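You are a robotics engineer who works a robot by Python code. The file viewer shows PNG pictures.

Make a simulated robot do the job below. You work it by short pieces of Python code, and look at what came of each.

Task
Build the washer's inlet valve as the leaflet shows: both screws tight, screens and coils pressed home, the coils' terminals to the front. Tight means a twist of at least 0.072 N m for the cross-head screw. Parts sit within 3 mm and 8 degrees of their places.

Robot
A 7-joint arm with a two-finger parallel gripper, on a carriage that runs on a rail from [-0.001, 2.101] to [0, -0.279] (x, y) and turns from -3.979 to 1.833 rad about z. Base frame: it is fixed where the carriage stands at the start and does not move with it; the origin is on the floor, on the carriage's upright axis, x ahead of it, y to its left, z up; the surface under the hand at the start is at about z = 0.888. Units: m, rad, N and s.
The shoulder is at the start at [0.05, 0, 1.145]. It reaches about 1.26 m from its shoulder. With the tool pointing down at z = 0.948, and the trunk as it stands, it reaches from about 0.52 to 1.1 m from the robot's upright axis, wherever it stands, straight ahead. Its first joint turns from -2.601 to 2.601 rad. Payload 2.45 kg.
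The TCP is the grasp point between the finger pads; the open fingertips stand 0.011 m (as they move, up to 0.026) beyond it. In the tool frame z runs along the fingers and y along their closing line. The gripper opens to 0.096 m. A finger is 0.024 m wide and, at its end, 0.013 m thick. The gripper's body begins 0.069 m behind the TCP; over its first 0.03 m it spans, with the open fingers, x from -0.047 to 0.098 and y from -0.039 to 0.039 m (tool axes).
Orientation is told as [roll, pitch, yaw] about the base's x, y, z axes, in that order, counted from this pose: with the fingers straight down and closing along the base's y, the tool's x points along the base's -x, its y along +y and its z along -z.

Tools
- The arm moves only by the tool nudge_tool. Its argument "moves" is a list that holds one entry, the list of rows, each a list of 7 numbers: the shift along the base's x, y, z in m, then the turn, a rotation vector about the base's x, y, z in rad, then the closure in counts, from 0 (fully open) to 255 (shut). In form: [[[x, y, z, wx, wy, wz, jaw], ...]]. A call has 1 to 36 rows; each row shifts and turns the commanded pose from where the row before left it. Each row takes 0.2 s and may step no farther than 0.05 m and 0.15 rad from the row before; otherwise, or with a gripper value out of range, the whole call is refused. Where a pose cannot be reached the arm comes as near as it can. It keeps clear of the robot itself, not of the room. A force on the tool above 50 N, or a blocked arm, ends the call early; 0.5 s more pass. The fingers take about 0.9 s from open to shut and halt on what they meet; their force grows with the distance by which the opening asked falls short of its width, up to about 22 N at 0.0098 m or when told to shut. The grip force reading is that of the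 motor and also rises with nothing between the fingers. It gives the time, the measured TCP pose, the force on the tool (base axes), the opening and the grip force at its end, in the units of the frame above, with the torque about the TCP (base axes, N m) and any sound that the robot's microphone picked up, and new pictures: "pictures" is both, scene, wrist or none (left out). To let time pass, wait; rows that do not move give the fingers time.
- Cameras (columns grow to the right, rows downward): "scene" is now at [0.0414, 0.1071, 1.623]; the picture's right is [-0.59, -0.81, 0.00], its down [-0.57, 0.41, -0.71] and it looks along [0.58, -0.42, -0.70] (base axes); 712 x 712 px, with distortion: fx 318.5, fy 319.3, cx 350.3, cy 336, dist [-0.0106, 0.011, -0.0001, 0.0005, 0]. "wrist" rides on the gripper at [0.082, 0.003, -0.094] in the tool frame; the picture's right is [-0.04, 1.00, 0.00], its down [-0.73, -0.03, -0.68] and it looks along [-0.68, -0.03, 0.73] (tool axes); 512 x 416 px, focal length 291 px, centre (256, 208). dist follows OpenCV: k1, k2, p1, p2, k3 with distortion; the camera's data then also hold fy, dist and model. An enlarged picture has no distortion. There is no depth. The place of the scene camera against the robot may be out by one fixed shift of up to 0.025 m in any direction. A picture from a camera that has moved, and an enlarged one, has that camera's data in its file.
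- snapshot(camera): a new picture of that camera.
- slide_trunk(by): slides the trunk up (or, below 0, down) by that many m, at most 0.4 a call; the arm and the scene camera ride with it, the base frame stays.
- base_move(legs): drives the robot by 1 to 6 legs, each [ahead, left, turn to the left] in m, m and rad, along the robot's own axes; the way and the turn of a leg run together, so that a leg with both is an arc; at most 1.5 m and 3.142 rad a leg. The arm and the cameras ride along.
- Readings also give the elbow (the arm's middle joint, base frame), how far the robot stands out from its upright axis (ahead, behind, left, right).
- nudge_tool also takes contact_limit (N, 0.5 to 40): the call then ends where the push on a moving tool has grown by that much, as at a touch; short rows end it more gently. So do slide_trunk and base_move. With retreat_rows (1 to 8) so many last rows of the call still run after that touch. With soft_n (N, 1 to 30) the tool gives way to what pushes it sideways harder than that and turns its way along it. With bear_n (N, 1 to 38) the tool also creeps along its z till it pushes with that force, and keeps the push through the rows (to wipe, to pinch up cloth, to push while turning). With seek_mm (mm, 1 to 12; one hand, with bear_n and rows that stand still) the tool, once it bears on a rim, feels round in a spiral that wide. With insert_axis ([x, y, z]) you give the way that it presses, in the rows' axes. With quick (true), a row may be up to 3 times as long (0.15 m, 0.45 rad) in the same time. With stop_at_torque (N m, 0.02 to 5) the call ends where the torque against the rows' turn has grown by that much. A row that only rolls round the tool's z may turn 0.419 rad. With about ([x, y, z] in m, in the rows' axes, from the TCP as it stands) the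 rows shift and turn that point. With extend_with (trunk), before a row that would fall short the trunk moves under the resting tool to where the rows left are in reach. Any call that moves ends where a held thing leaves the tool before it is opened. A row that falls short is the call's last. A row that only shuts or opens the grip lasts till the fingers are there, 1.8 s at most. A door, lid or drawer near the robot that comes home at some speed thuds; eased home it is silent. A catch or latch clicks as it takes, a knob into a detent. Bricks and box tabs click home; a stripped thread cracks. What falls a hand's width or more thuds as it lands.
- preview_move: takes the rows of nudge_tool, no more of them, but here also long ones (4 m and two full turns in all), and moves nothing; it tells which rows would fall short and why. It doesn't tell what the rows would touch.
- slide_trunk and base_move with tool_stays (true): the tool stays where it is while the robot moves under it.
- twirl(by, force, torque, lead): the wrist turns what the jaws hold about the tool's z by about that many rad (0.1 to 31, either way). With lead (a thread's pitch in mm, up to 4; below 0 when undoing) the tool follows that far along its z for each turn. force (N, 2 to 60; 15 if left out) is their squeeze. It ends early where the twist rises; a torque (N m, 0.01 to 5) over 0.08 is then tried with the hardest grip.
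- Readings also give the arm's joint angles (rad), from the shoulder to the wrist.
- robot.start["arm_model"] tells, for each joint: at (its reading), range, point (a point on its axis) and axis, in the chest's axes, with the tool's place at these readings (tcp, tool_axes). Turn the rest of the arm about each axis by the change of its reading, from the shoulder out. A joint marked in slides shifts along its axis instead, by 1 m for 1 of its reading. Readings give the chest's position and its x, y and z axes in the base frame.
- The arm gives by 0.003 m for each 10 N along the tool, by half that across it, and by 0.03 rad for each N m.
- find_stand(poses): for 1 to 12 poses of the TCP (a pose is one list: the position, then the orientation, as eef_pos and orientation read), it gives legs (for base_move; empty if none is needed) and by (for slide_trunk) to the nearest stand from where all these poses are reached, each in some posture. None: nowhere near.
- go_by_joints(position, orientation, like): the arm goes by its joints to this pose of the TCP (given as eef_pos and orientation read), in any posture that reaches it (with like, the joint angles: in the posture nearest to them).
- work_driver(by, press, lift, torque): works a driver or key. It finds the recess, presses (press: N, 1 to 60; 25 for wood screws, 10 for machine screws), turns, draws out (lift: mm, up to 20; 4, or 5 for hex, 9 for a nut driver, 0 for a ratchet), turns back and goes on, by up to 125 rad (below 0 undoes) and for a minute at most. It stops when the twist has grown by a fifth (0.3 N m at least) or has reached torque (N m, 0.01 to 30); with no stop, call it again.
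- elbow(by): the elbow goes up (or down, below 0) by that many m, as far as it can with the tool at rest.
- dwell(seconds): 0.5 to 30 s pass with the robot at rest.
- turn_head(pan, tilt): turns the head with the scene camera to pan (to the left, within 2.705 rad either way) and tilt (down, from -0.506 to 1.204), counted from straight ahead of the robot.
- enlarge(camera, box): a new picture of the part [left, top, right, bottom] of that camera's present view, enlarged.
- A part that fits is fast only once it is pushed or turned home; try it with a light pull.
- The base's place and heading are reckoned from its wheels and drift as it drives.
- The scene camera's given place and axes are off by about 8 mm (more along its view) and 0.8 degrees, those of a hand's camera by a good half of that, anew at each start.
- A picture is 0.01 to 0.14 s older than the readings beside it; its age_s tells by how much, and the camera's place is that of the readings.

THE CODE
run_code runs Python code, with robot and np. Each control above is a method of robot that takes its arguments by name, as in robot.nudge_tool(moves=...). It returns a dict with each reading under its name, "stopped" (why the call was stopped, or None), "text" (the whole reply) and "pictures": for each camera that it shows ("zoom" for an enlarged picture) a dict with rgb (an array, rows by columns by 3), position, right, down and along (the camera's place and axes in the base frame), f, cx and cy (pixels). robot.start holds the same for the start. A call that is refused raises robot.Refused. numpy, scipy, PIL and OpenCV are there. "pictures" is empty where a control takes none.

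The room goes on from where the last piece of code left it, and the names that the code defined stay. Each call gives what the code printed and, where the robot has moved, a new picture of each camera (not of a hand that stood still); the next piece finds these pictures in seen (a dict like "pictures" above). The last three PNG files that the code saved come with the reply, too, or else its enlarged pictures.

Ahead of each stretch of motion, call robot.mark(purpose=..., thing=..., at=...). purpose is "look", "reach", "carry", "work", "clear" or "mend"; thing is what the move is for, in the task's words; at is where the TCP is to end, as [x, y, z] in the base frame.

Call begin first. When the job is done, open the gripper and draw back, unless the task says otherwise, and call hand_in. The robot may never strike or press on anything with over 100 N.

Request:
begin()

```text
The code runs in /workdir/runs/start0.
time_s: 0.0
eef_pos: [0.5505, -0.4065, 1.2276]
orientation: [0.0, -0.001, 0.0]
force: [-0.2, -0.2, -0.6]
wrist_torque: [-0.02, -0.01, -0.02]
opening: 0.0961
finger_force: 0.0
joint angles: [0.682, 2.004, 0.122, 0.129, 0.0, -2.004, -0.682]
elbow: [0.4787, -0.3514, 1.4017]
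trunk travel left (down, up): [-0.65, 0.06]
robot x, y, heading: [-0.0004, 0.0008, 0.001]
stands out: [0.603, 0.219, 2.311, 0.489]
chest position: [0.0008, -0.0007, 1.1461]
chest axes: [[1.0, 0.0, 0.0], [0.0, 1.0, 0.0], [0.0, 0.0, 1.0]]
head pan, tilt: [-0.628, 0.778]
at 0 s; pictures: scene, wrist
```

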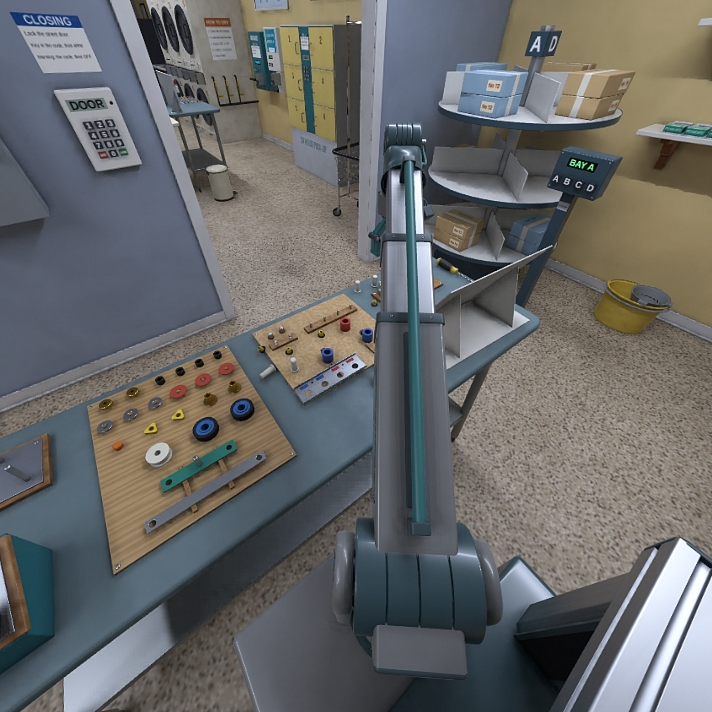

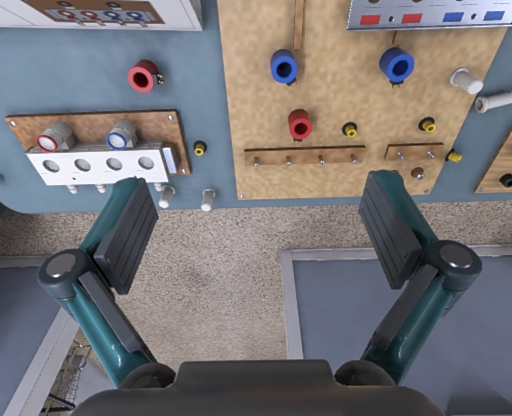

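```python
import pprint
for k,v in robot.start.items():
    if k!='pictures': print(k, v)
for c,p in robot.start['pictures'].items():
    print(c, {k:(v if k!='rgb' else v.shape) for k,v in p.items()})
r=robot.enlarge(camera='wrist', box=[0,0,256,208])
r=robot.enlarge(camera='wrist', box=[256,0,512,208])
r=robot.enlarge(camera='scene', box=[240,240,420,420])
print(r['text'])
```

```text
stopped None
text time_s: 0.0
eef_pos: [0.5505, -0.4065, 1.2276]
orientation: [0.0, -0.001, 0.0]
force: [-0.2, -0.2, -0.6]
wrist_torque: [-0.02, -0.01, -0.02]
opening: 0.0961
finger_force: 0.0
joint angles: [0.682, 2.004, 0.122, 0.129, 0.0, -2.004, -0.682]
elbow: [0.4787, -0.3514, 1.4017]
trunk travel left (down, up): [-0.65, 0.06]
robot x, y, heading: [-0.0004, 0.0008, 0.001]
stands out: [0.603, 0.219, 2.311, 0.489]
chest position: [0.0008, -0.0007, 1.1461]
chest axes: [[1.0, 0.0, 0.0], [0.0, 1.0, 0.0], [0.0, 0.0, 1.0]]
head pan, tilt: [-0.628, 0.778]
time_s 0.0
eef_pos [0.5505, -0.4065, 1.2276]
orientation [0.0, -0.001, 0.0]
force [-0.2, -0.2, -0.6]
wrist_torque [-0.02, -0.01, -0.02]
opening 0.0961
finger_force 0.0
joint angles [0.682, 2.004, 0.122, 0.129, 0.0, -2.004, -0.682]
elbow [0.4787, -0.3514, 1.4017]
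trunk travel left (down, up) [-0.65, 0.06]
robot x, y, heading [-0.0004, 0.0008, 0.001]
stands out [0.603, 0.219, 2.311, 0.489]
chest position [0.0008, -0.0007, 1.1461]
chest axes [[1.0, 0.0, 0.0], [0.0, 1.0, 0.0], [0.0, 0.0, 1.0]]
head pan, tilt [-0.628, 0.778]
arm_model {'at': [0.68242, 2.00416, 0.12217, 0.12863, 0.0, -2.00416, -0.68242], 'range': [[-2.56563, 2.56563], [0.66323, 2.40855], [0.0, 0.29671], [0.0, 0.29671], [-2.86234, 2.86234], [-2.00713, 2.00713], [-3.00197, 3.00197]], 'point': [[0.05, 0.0, -0.13], [0.05, 0.0, 0.0], [0.3755, -0.2645, 0.1941], [0.4802, -0.3496, 0.2565], [0.4802, -0.3496, 0.2565], [0.5506, -0.4069, 0.2985], [0.5506, -0.4069, 0.2335]], 'axis': [[0.0, 0.0, -1.0], [-0.6307, -0.776, 0.0], [0.7043, -0.5724, 0.4199], [0.7043, -0.5724, 0.4199], [0.7043, -0.5724, 0.4199], [-0.6307, -0.776, 0.0], [0.0, 0.0, -1.0]], 'slides': [False, False, True, True, False, False, False], 'tcp': [0.5506, -0.4069, 0.0819], 'tool_axes': [[-1.0, 0.0, 0.0], [0.0, 1.0, 0.0], [0.0, 0.0, -1.0]]}
scene {'position': array([0.0414, 0.1071, 1.623 ]), 'right': array([-0.5884, -0.8086,  0.    ]), 'down': array([-0.5679,  0.4132, -0.7119]), 'along': array([ 0.5756, -0.4189, -0.7023]), 'f': 318.5, 'cx': 350.3, 'cy': 336.0, 'fy': 319.3, 'dist': array([-0.0106,  0.011 , -0.0001,  0.0005,  0.    ]), 'model': 'radial', 'age_s': 0.036, 'rgb': (712, 712, 3)}
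wrist {'position': array([ 0.4693, -0.4033,  1.3208]), 'right': array([4.130e-02, 9.992e-01, 6.000e-04]), 'down': array([ 0.7339, -0.0306,  0.6787]), 'along': array([ 0.678 , -0.0276, -0.7345]), 'f': 291.1, 'cx': 256.0, 'cy': 208.0, 'age_s': 0.041, 'rgb': (416, 512, 3)}
3.95 times; it has an f, cx and cy of its own
at 0 s; pictures: 002_zoom.png, 003_zoom.png, 004_zoom.png
```

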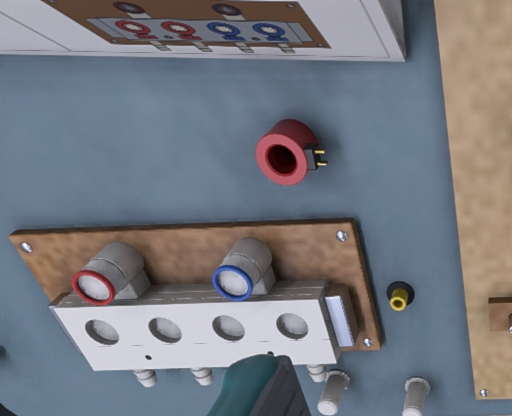

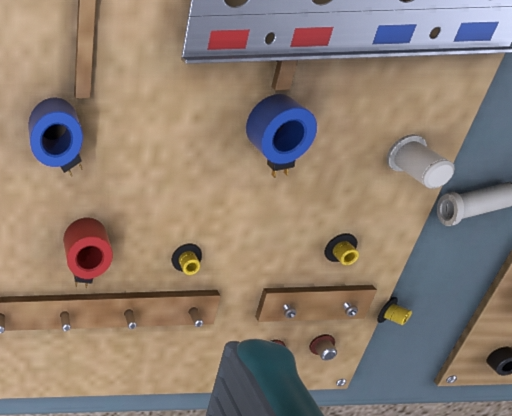

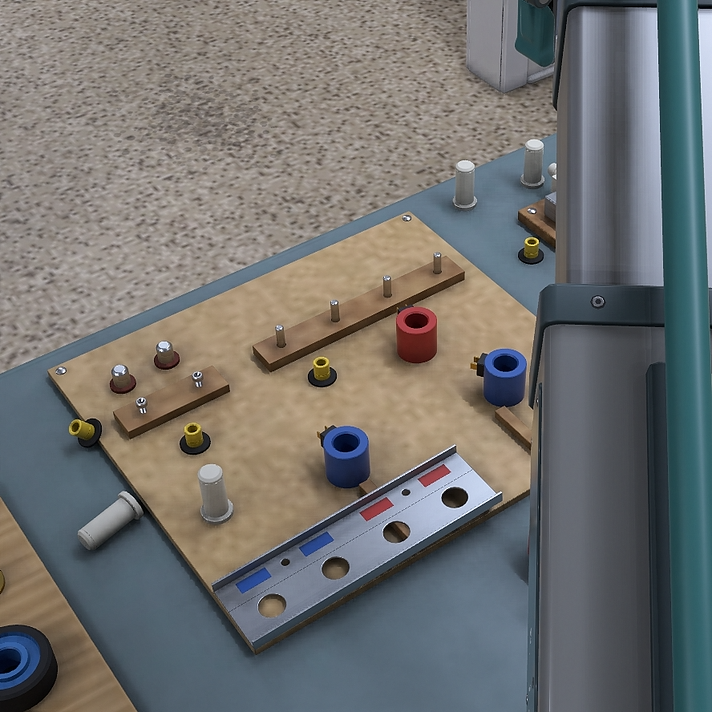

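```python
r=robot.enlarge(camera='scene', box=[400,220,560,380])
r=robot.enlarge(camera='wrist', box=[0,0,200,100])
r=robot.enlarge(camera='wrist', box=[0,90,220,230])
```

```text
at 0 s; pictures: 005_zoom.png, 006_zoom.png, 007_zoom.png
```

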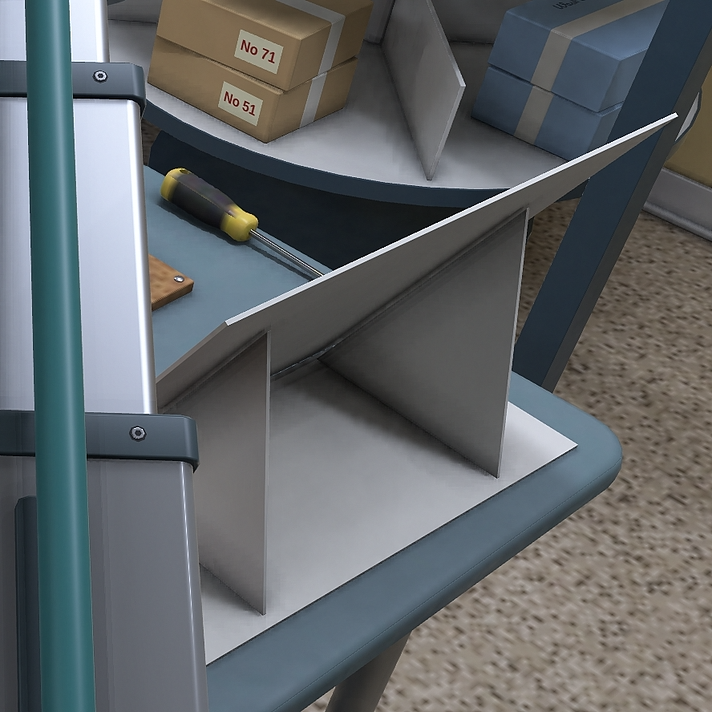

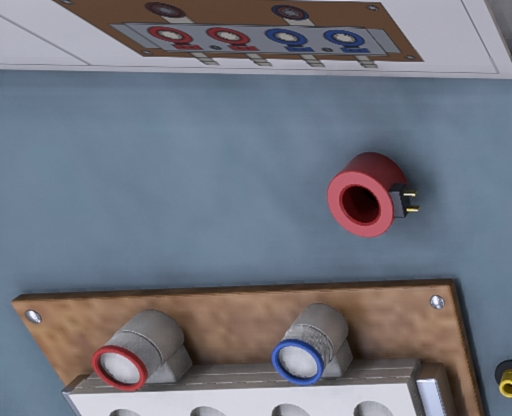

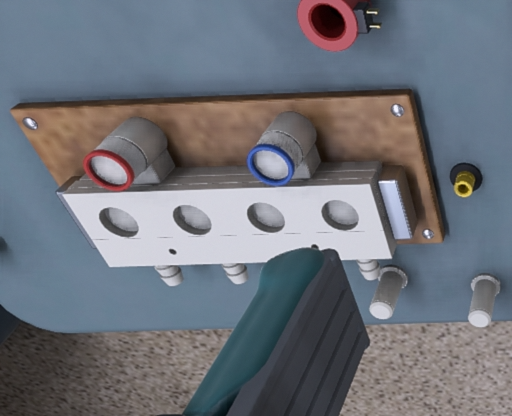

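```python
import time, cv2, os
from scipy.spatial.transform import Rotation as Rot
from PIL import Image
np.set_printoptions(precision=4, suppress=True, linewidth=150)
R0=np.diag([-1.,1.,-1.])
def Rtool(o): return Rot.from_euler('xyz',o).as_matrix()@R0
def ori_of(R): return Rot.from_matrix(R@R0).as_euler('xyz')
def ray(p,u,v):
    fy=p.get('fy',p['f'])
    if p.get('dist') is not None:
        K=np.array([[p['f'],0,p['cx']],[0,fy,p['cy']],[0,0,1.]])
        x,y=cv2.undistortPoints(np.array([[[u,v]]],float),K,np.array(p['dist'],float))[0,0]
    else: x,y=(u-p['cx'])/p['f'],(v-p['cy'])/fy
    d=np.array(p['along'])+x*np.array(p['right'])+y*np.array(p['down'])
    return np.array(p['position'],float),d/np.linalg.norm(d)
def onz(p,u,v,z):
    o,d=ray(p,u,v); return o+d*(z-o[2])/d[2]
def proj(p,X):
    X=np.atleast_2d(X)-np.array(p['position'])
    x=X@np.array(p['right']);y=X@np.array(p['down']);z=X@np.array(p['along'])
    x=x/z;y=y/z
    if p.get('dist') is not None:
        k1,k2,p1,p2,k3=p['dist'];r2=x*x+y*y;s=1+k1*r2+k2*r2**2+k3*r2**3
        x,y=x*s+2*p1*x*y+p2*(r2+2*x*x),y*s+p1*(r2+2*y*y)+2*p2*x*y
    return np.squeeze(np.c_[x*p['f']+p['cx'],y*p.get('fy',p['f'])+p['cy']])
def tri(obs):
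    A=np.zeros((3,3));b=np.zeros(3)
    for p,u,v in obs:
        o,d=ray(p,u,v);M=np.eye(3)-np.outer(d,d);A+=M;b+=M@o
    X=np.linalg.solve(A,b)
    return X,[float(np.linalg.norm(np.cross(X-ray(p,u,v)[0],ray(p,u,v)[1]))) for p,u,v in obs]
S0=robot.start['pictures']['scene'];W0=robot.start['pictures']['wrist']
for n,(u,v) in dict(leafL=(202,30),leaf0=(0,28),baseA=(5,116),baseB=(177,110),baseC=(191,175),boardA=(238,199),boardB=(430,194),tabfar=(220,209),tabfar2=(20,212),redcoil=(148,73)).items():
    print(n,onz(W0,u,v,0.888))
z5=robot.enlarge(camera='scene', box=[400,220,560,380])['pictures']['zoom']
print({k:v for k,v in z5.items() if k!='rgb'})
for n,(u,v) in dict(standA=(577,445),standB=(208,664),finA=(499,477),finB=(264,614),finfoot=(322,358),drvbutt=(168,182),drvneck=(252,230),basecorner=(193,285),corner=(620,470)).items():
    print(n,onz(z5,u,v,0.888))
print(os.listdir('.'))
```

```text
leafL [ 0.5527 -0.4764  0.888 ]
leaf0 [ 0.5397 -0.7359  0.888 ]
baseA [ 0.6564 -0.8042  0.888 ]
baseB [ 0.6579 -0.5329  0.888 ]
baseC [ 0.7816 -0.5352  0.888 ]
boardA [ 0.8432 -0.454   0.888 ]
boardB [ 0.846  -0.0809  0.888 ]
tabfar [ 0.8685 -0.4927  0.888 ]
tabfar2 [ 0.8597 -0.9032  0.888 ]
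redcoil [ 0.6022 -0.5617  0.888 ]
{'position': array([0.0414, 0.1071, 1.623 ]), 'right': array([-0.5884, -0.8086,  0.    ]), 'down': array([-0.5679,  0.4132, -0.7119]), 'along': array([ 0.5756, -0.4189, -0.7023]), 'f': 1414.5, 'cx': -220.8, 'cy': 515.5, 'age_s': 0.036}
standA [ 0.3413 -0.88    0.888 ]
standB [ 0.3607 -0.48    0.888 ]
finA [ 0.3553 -0.7987  0.888 ]
finB [ 0.3683 -0.5452  0.888 ]
finfoot [ 0.5287 -0.8074  0.888 ]
drvbutt [ 0.7947 -0.9086  0.888 ]
drvneck [ 0.6908 -0.9094  0.888 ]
basecorner [ 0.6632 -0.799   0.888 ]
corner [ 0.3055 -0.8804  0.888 ]
['now.json', '.link', '.new', '.mark', '.shown', 'printed.txt', 'pics']
at 0 s; pictures: 008_zoom.png
```

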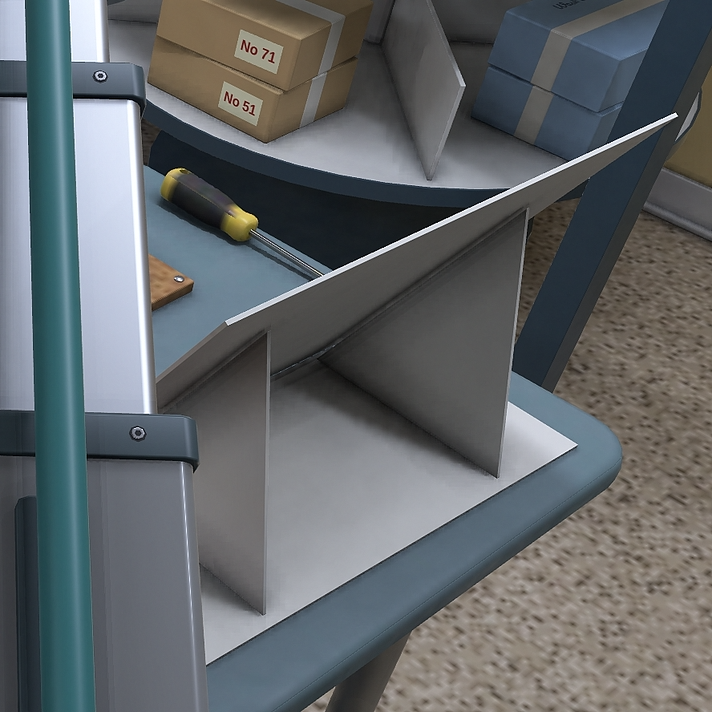

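```python
st=robot.start
Rt=Rtool(st['orientation'])
CAM_T=Rt.T@(W0['position']-np.array(st['eef_pos']))
CAM_R=Rt.T@np.c_[W0['right'],W0['down'],W0['along']]
print(CAM_T,CAM_R)
def camat(pos,ori):
    R=Rtool(ori);M=R@CAM_R
    return dict(position=np.array(pos)+R@CAM_T,right=M[:,0],down=M[:,1],along=M[:,2],f=291.1,cx=256.,cy=208.)
print(tri([(z5,264,614),(z5,268,330)]) if 0 else '')
# top of fin above its foot
for (u,v),(u2,v2) in [((264,614),(268,330)),((499,477),(527,208))]:
    F=onz(z5,u,v,0.888);o,d=ray(z5,u2,v2);t=((F-o)[:2]@d[:2])/(d[:2]@d[:2]);print(o+t*d)
L=np.array([[0.553,-0.48,0.888],[0.553,-0.88,0.888],[0.35,-0.48,1.09],[0.35,-0.88,1.09],[0.735,-0.664,0.93],[0.74,-0.9,0.9]])
for pos,yaw in [((0.62,-0.6,1.25),-2.4),((0.58,-0.62,1.28),-2.8),((0.56,-0.68,1.3),-3.14),((0.62,-0.58,1.3),-2.0),((0.6,-0.66,1.3),-2.4)]:
    print(pos,yaw);print(proj(camat(pos,[0,0,yaw]),L).round(0).tolist())
cur=dict(st)
def path_rows(p0,R0_,p1,R1,j0,j1,step=0.04,astep=0.14,n=None,ease=True):
    dp=np.array(p1,float)-np.array(p0,float);rv=Rot.from_matrix(R1@R0_.T).as_rotvec()
    return dp,rv
dp=np.array([0.58,-0.62,1.28])-st['eef_pos']
print(robot.preview_move(moves=[[[*(dp/2),0,0,-1.4,0]]*2])['text'])
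```

```text
[ 0.0811  0.0032 -0.0933] [[-0.0413 -0.7346 -0.6773]
 [ 0.9992 -0.0306 -0.0276]
 [-0.0006 -0.678   0.7352]]

[ 0.4129 -0.5187  1.1166]
[ 0.4078 -0.7769  1.106 ]
(0.62, -0.6, 1.25) -2.4
[[150.0, -2.0], [347.0, 166.0], [21.0, 193.0], [279.0, 308.0], [365.0, -19.0], [454.0, 100.0]]
(0.58, -0.62, 1.28) -2.8
[[153.0, 4.0], [401.0, 91.0], [103.0, 207.0], [369.0, 262.0], [344.0, -134.0], [514.0, -48.0]]
(0.56, -0.68, 1.3) -3.14
[[123.0, 27.0], [393.0, 14.0], [125.0, 218.0], [402.0, 210.0], [232.0, -193.0], [469.0, -207.0]]
(0.62, -0.58, 1.3) -2.0
[[177.0, -38.0], [291.0, 178.0], [-21.0, 90.0], [200.0, 284.0], [355.0, 40.0], [384.0, 155.0]]
(0.6, -0.66, 1.3) -2.4
[[125.0, -59.0], [329.0, 127.0], [-9.0, 128.0], [260.0, 265.0], [336.0, -84.0], [433.0, 53.0]]
every row is in reach
at 0 s; pictures: scene, wrist
```

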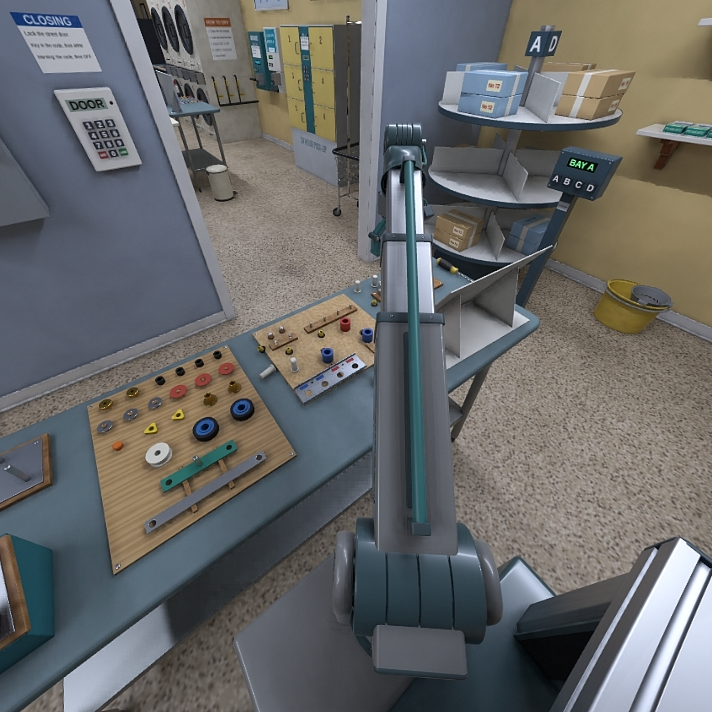

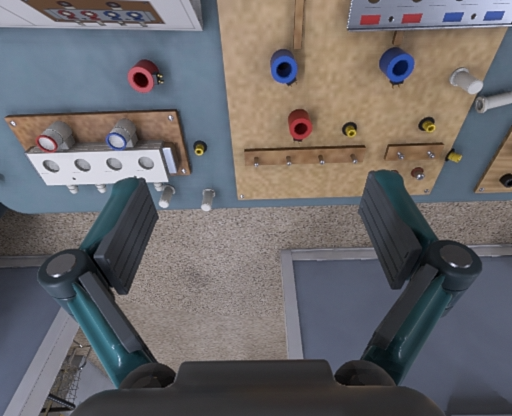

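```python
def mosaic(cam,box=None,k=4):
    W,H=(512,416) if cam=='wrist' else (712,712)
    if box is None: box=[0,0,W,H]
    tw,th=W/k,H/k
    l,t,r_,b=box
    nx=max(1,int(np.ceil((r_-l)/(tw-2))));ny=max(1,int(np.ceil((b-t)/(th-2))))
    if r_-l<=tw: nx=1
    if b-t<=th: ny=1
    xs=np.linspace(l,max(l,r_-tw),nx);ys=np.linspace(t,max(t,b-th),ny)
    f0,cx0,cy0=(291.1,256.,208.) if cam=='wrist' else (318.5,350.3,336.)
    F=f0*k;CX=(cx0-l)*k;CY=(cy0-t)*k
    out=np.zeros((int((b-t)*k),int((r_-l)*k),3),np.uint8)
    for y in ys:
        for x in xs:
            x0=int(min(round(x),W-int(tw)));y0=int(min(round(y),H-int(th)))
            z=robot.enlarge(camera=cam,box=[x0,y0,x0+int(tw),y0+int(th)])['pictures']['zoom']
            s=F/z['f'];M=np.array([[s,0,CX-s*z['cx']],[0,s,CY-s*z['cy']]])
            w=cv2.warpAffine(z['rgb'],M,out.shape[1::-1],flags=cv2.INTER_CUBIC,borderMode=cv2.BORDER_REPLICATE)
            m=cv2.warpAffine(np.ones(z['rgb'].shape[:2],np.uint8),M,out.shape[1::-1],flags=cv2.INTER_NEAREST)>0
            out[m]=w[m]
    return dict(rgb=out,position=z['position'],right=z['right'],down=z['down'],along=z['along'],f=F,cx=CX,cy=CY)
def crop(p,box,s=1):
    l,t,r_,b=[int(v) for v in box]
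    M=np.array([[s,0,-l*s],[0,s,-t*s]],float)
    im=cv2.warpAffine(p['rgb'],M,(int((r_-l)*s),int((b-t)*s)),flags=cv2.INTER_CUBIC)
    q={k:v for k,v in p.items() if k!='rgb'};q.update(rgb=im,f=p['f']*s,cx=(p['cx']-l)*s,cy=(p['cy']-t)*s)
    if 'fy' in p:q['fy']=p['fy']*s
    return q
_n=[0]
def show(p,name=None):
    _n[0]+=1
    im=p['rgb'] if isinstance(p,dict) else p
    Image.fromarray(im).save(name or f'v{_n[0]:03d}.png')
t=time.time()
V={}
V['w0']=mosaic('wrist',[0,0,512,230],5);V['w0']['tcp']=(np.array(st['eef_pos']),np.array(st['orientation']))
V['s0']=mosaic('scene',[230,230,570,420],6)
print(time.time()-t)
show(crop(V['w0'],[0,0,1280,1150]));show(crop(V['w0'],[1280,0,2560,1150]));show(crop(V['s0'],[0,150,1100,1100]))
```

```text
27.957085609436035
at 0 s; pictures: v001.png, v002.png, v003.png
```

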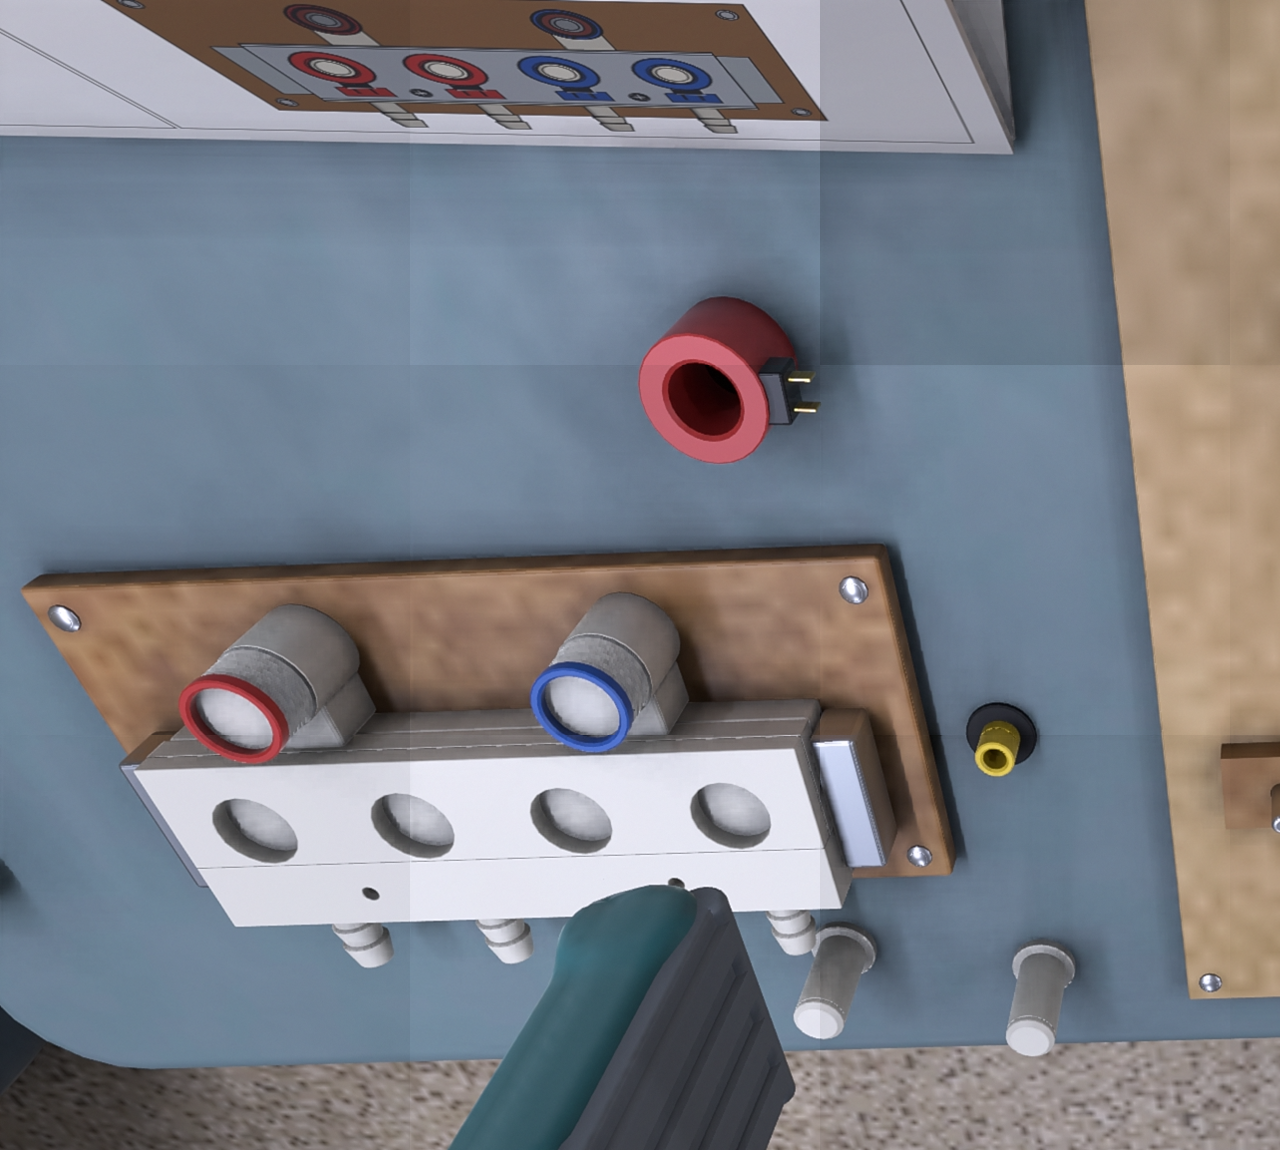

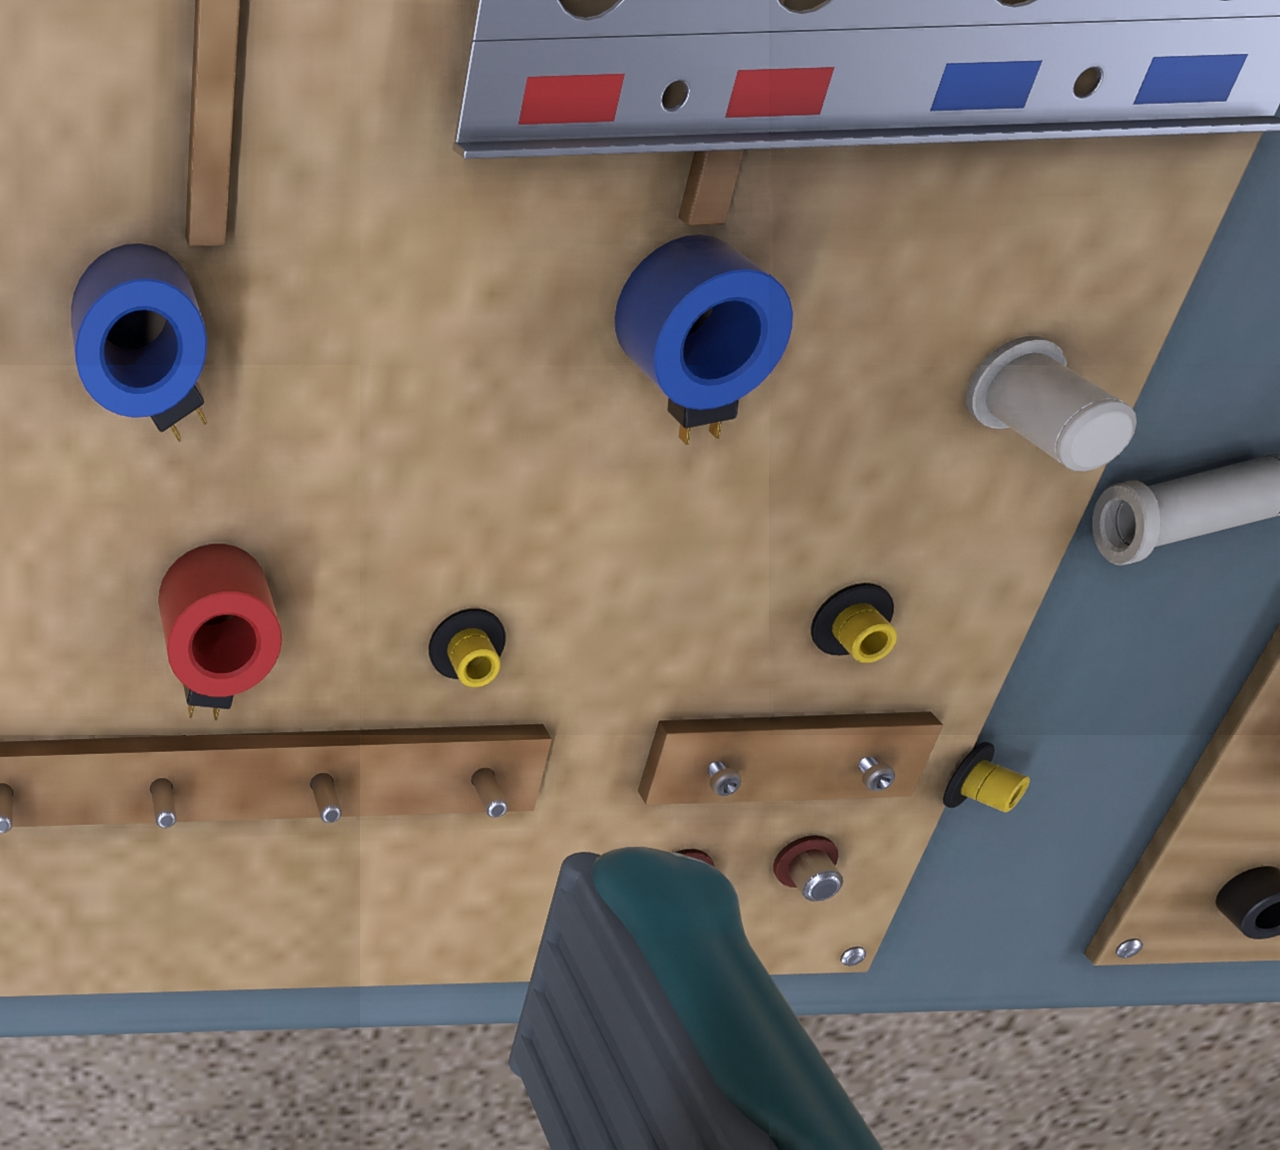

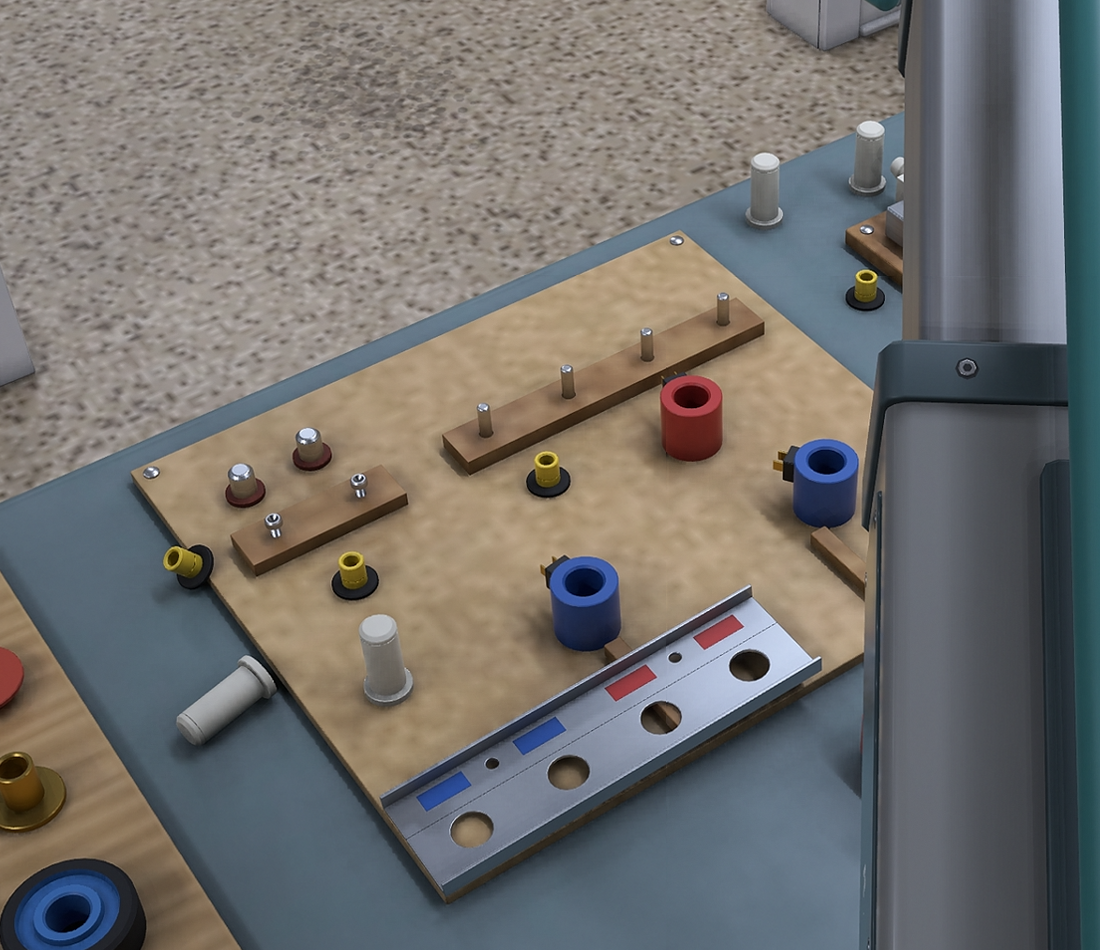

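```python
from scipy.spatial.transform import Slerp
cur=dict(robot.start); JAW=[0]
def upd(r):
    for k in ('eef_pos','orientation','force','opening','finger_force','joint angles','wrist_torque','time_s'):
        if k in r: cur[k]=r[k]
    return r
def brief(r):
    print('t',r.get('time_s'),'pos',r.get('eef_pos'),'ori',r.get('orientation'),'F',r.get('force'),'T',r.get('wrist_torque'),'open',r.get('opening'),'grip',r.get('finger_force'),'stopped',r.get('stopped'))
    known=('time_s','eef_pos','orientation','force','wrist_torque','opening','finger_force','joint angles','elbow','trunk travel','robot x','stands out','chest','head pan')
    ex=[l for l in r['text'].split('\n') if not l.startswith(known)]
    if ex: print('  ',' | '.join(ex))
def P(): return np.array(cur['eef_pos'],float)
def Rc(): return Rtool(cur['orientation'])
def asR(o):
    o=np.array(o,float)
    if o.ndim==0: return Rtool([0,0,float(o)])
    return o if o.ndim==2 else Rtool(o)
def plan(wps,p0=None,R_0=None,step=0.04,astep=0.14,blend=0.03,ramp=2):
    """wps: list of (pos, ori or None, jaw or None). Returns rows on a rounded path."""
    p0=P() if p0 is None else np.array(p0,float);Ra=Rc() if R_0 is None else R_0
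    pts=[p0];Rs=[Ra];js=[JAW[0]]
    for w in wps:
        pts.append(np.array(w[0],float));Rs.append(Rs[-1] if len(w)<2 or w[1] is None else asR(w[1]));js.append(js[-1] if len(w)<3 or w[2] is None else w[2])
    pts=np.array(pts)
    rv=[Rot.from_matrix(Rs[i+1]@Rs[i].T).as_rotvec() for i in range(len(wps))]
    cost=np.array([max(np.linalg.norm(pts[i+1]-pts[i])/step,np.linalg.norm(rv[i])/astep,1e-3) for i in range(len(wps))])
    S=np.r_[0,np.cumsum(cost)];T=S[-1]
    def lin(s):
        i=min(np.searchsorted(S,s,side='right')-1,len(wps)-1);a=(s-S[i])/cost[i];return i,a
    def pos(s):
        for k in range(1,len(wps)):
            la=np.linalg.norm(pts[k]-pts[k-1]);lb=np.linalg.norm(pts[k+1]-pts[k])
            if min(la,lb)<1e-6: continue
            b=min(blend,la*.45,lb*.45);sa=cost[k-1]*b/la;sb=cost[k]*b/lb
            if b>0 and S[k]-sa<s<S[k]+sb:
                u=0.5*(s-S[k]+sa)/sa if s<S[k] else 0.5+0.5*(s-S[k])/sb
                A=pts[k]+(pts[k-1]-pts[k])*b/la;B=pts[k]+(pts[k+1]-pts[k])*b/lb
                return (1-u)**2*A+2*u*(1-u)*pts[k]+u*u*B
        i,a=lin(s);return pts[i]+a*(pts[i+1]-pts[i])
    n=max(1,int(np.ceil(T)))
    while True:
        w=np.array([min(1,(i+1)/(ramp+1),(n-i)/(ramp+1)) for i in range(n)]);
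        if T/w.sum()*w.max()<=1.0+1e-9: break
        n+=1
    ss=np.minimum(np.cumsum(w)/w.sum()*T,T)
    rows=[];pp=p0;Rp=Ra
    for s in ss:
        i,a=lin(s);q=pos(s);Rq=Rot.from_rotvec(rv[i]*a).as_matrix()@Rs[i]
        rows.append([*(q-pp),*Rot.from_matrix(Rq@Rp.T).as_rotvec(),int(round(js[i]+a*(js[i+1]-js[i])))]);pp=q;Rp=Rq
    return [[float(x) for x in r] for r in rows]
def run(rows,quiet=False,**kw):
    for i in range(0,len(rows),36):
        r=upd(robot.nudge_tool(moves=[rows[i:i+36]],**kw));JAW[0]=rows[i:i+36][-1][6]
        if r['stopped']: break
    if not quiet: brief(r)
    return r
def go(wps,step=0.04,astep=0.14,blend=0.03,ramp=2,**kw):
    return run(plan(wps,step=step,astep=astep,blend=blend,ramp=ramp),**kw)
def grab(name,box=None,k=4,cam='wrist'):
    V[name]=mosaic(cam,box,k);V[name]['tcp']=(P(),np.array(cur['orientation']));return V[name]
robot.mark(purpose='look',thing='leaflet',at=[0.58,-0.68,1.30])
r=go([((0.62,-0.56,1.26),-1.5,0)])
print(r['text'])
show(grab('w1',None,3))
```

```text
t 3.2 pos [0.6186, -0.56, 1.2596] ori [-0.001, 0.001, -1.5] F [0.6, 0.0, -0.7] T [0.01, 0.01, -0.01] open 0.0961 grip 0.1 stopped None
   joints allow a turn about the tool's z of: [2.269, -3.665]
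time_s: 3.2
eef_pos: [0.6186, -0.56, 1.2596]
orientation: [-0.001, 0.001, -1.5]
force: [0.6, 0.0, -0.7]
wrist_torque: [0.01, 0.01, -0.01]
opening: 0.0961
finger_force: 0.1
joint angles: [0.777, 1.963, 0.199, 0.206, 0.0, -1.965, 0.723]
elbow: [0.5541, -0.4943, 1.4378]
joints allow a turn about the tool's z of: [2.269, -3.665]
trunk travel left (down, up): [-0.65, 0.06]
robot x, y, heading: [-0.0004, 0.0008, 0.001]
stands out: [0.689, 0.219, 2.311, 0.613]
chest position: [0.0008, -0.0007, 1.1461]
chest axes: [[1.0, 0.0, 0.0], [0.0, 1.0, 0.0], [0.0, 0.0, 1.0]]
head pan, tilt: [-0.628, 0.778]
at 3 s; pictures: scene, wrist, v004.png
```

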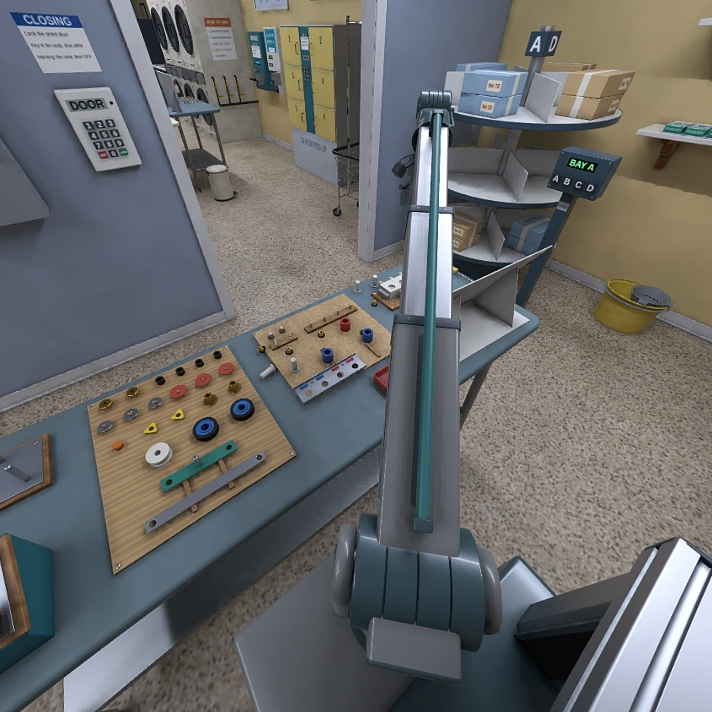

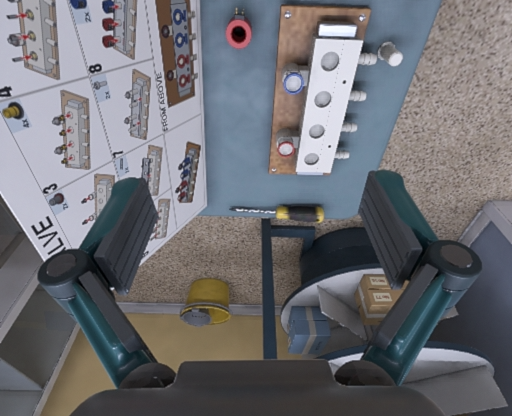

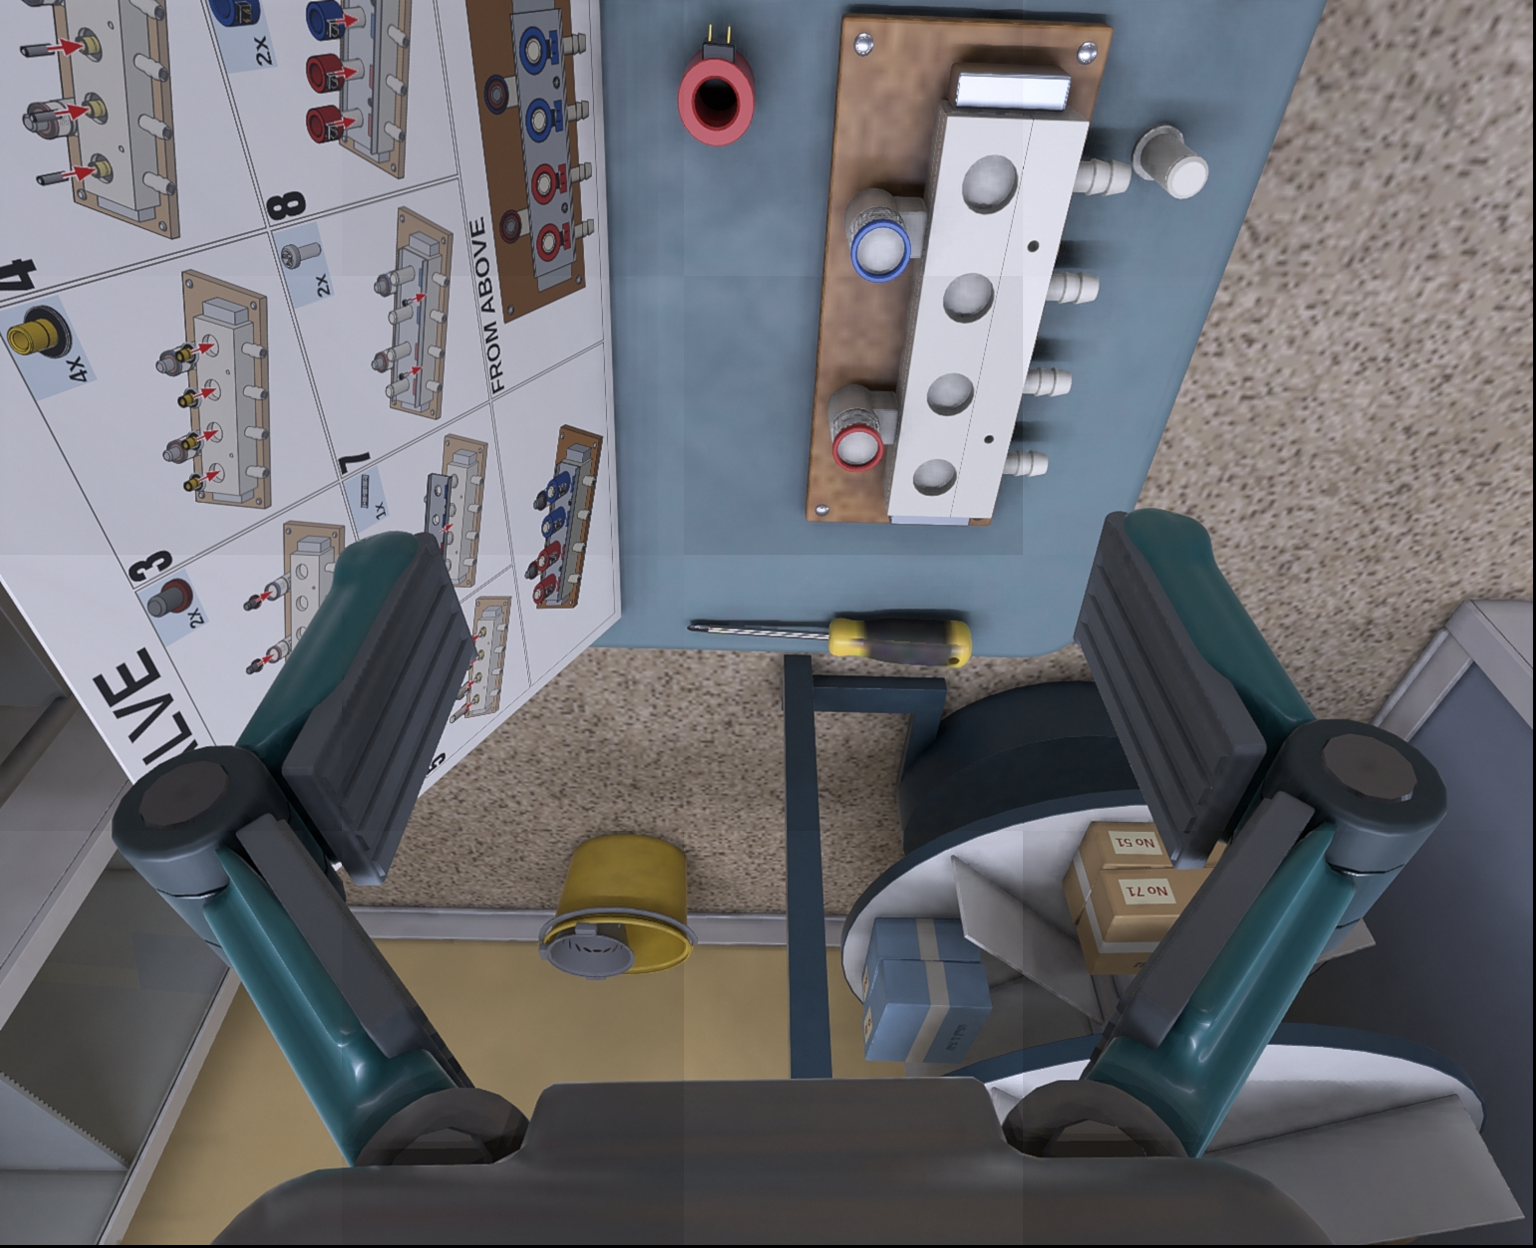

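```python
grab('w1h',[200,0,420,235],6)
grab('s1',[230,230,570,420],6,cam='scene')
L=np.array([[0.553,-0.48,0.888],[0.553,-0.88,0.888],[0.38,-0.48,1.15],[0.38,-0.88,1.15]])
print(proj(V['w1'],L)/3)
for pos,yaw in [((0.58,-0.68,1.30),-3.0),((0.62,-0.66,1.30),-2.8),((0.66,-0.68,1.32),-3.0),((0.60,-0.70,1.33),-3.0)]:
    print(pos,yaw);print(proj(camat(pos,[0,0,yaw]),L).round(0).tolist())
```

```text
[[ 201.5689  -60.7989]
 [ 219.8705  197.7358]
 [-218.0862  -75.079 ]
 [  81.8163  314.121 ]]
(0.58, -0.68, 1.3) -3.0
[[120.0, 20.0], [381.0, 50.0], [76.0, 230.0], [392.0, 250.0]]
(0.62, -0.66, 1.3) -2.8
[[127.0, 23.0], [364.0, 102.0], [56.0, 228.0], [349.0, 283.0]]
(0.66, -0.68, 1.32) -3.0
[[134.0, 72.0], [360.0, 96.0], [100.0, 257.0], [366.0, 273.0]]
(0.6, -0.7, 1.33) -3.0
[[116.0, 30.0], [359.0, 57.0], [76.0, 222.0], [366.0, 242.0]]
at 3 s; pictures: 068_zoom.png, 069_zoom.png, 070_zoom.png
```

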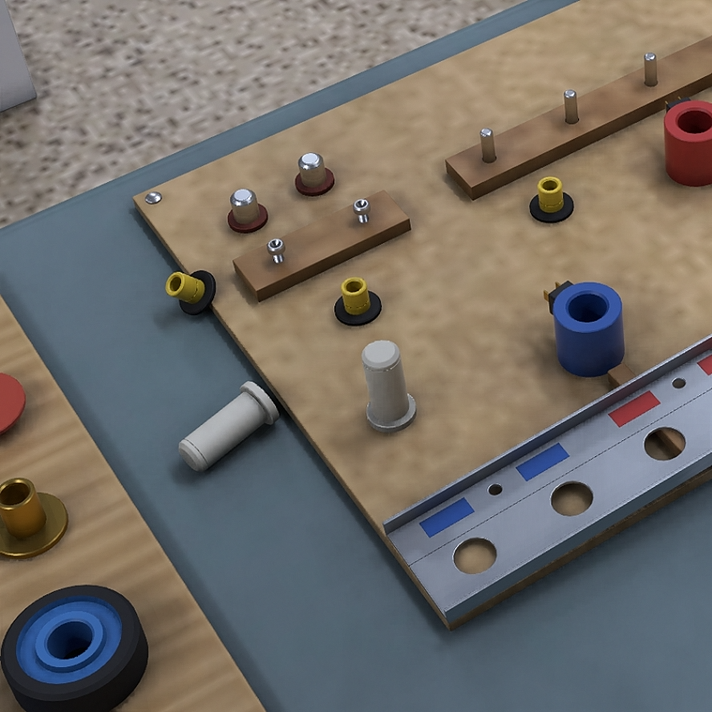

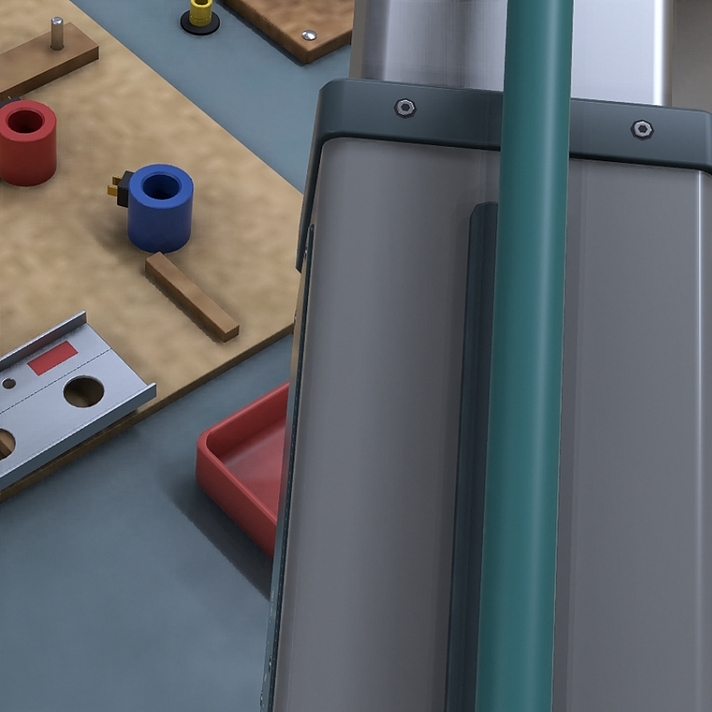

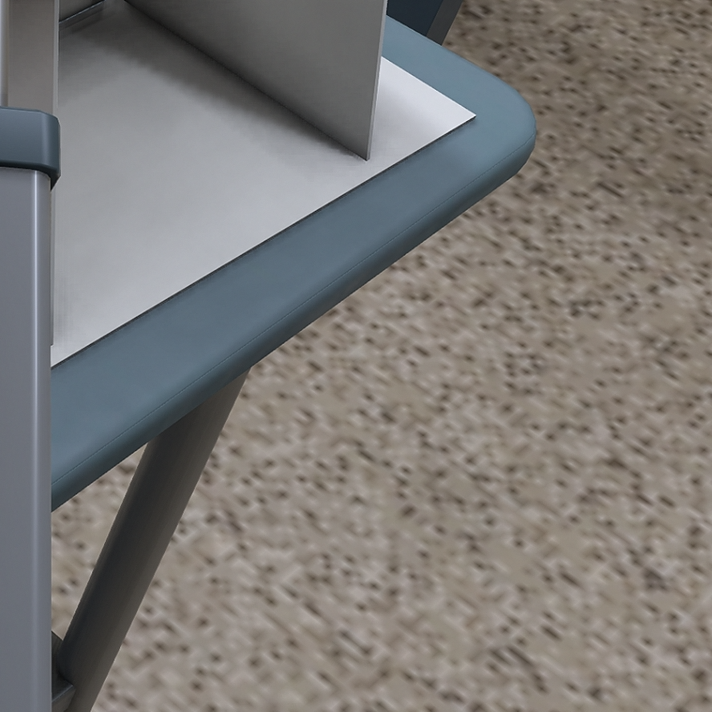

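```python
robot.mark(purpose='look',thing='leaflet',at=[0.61,-0.70,1.34])
r=go([((0.61,-0.70,1.34),-2.95,0)])
print(r['text'])
g=grab('w2',[0,0,512,330],5)
im=np.rot90(g['rgb'],2).copy()
show(cv2.resize(im,None,fx=0.65,fy=0.65,interpolation=cv2.INTER_AREA))
```

```text
t 6.2 pos [0.6109, -0.7005, 1.3399] ori [0.0, 0.002, -2.948] F [-0.3, -0.3, 0.0] T [0.0, -0.01, 0.01] open 0.0961 grip 0.0 stopped None
   joints allow a turn about the tool's z of: [0.873, -5.061]
time_s: 6.2
eef_pos: [0.6109, -0.7005, 1.3399]
orientation: [0.0, 0.002, -2.948]
force: [-0.3, -0.3, 0.0]
wrist_torque: [0.0, -0.01, 0.01]
opening: 0.0961
finger_force: 0.0
joint angles: [0.895, 2.0, 0.26, 0.267, 0.003, -2.0, 2.053]
elbow: [0.5527, -0.6302, 1.515]
joints allow a turn about the tool's z of: [0.873, -5.061]
trunk travel left (down, up): [-0.65, 0.06]
robot x, y, heading: [-0.0004, 0.0008, 0.001]
stands out: [0.718, 0.219, 2.311, 0.77]
chest position: [0.0007, -0.0007, 1.1461]
chest axes: [[1.0, 0.0, 0.0001], [0.0, 1.0, 0.0], [-0.0001, 0.0, 1.0]]
head pan, tilt: [-0.628, 0.778]
at 6 s; pictures: scene, wrist, v005.png
```

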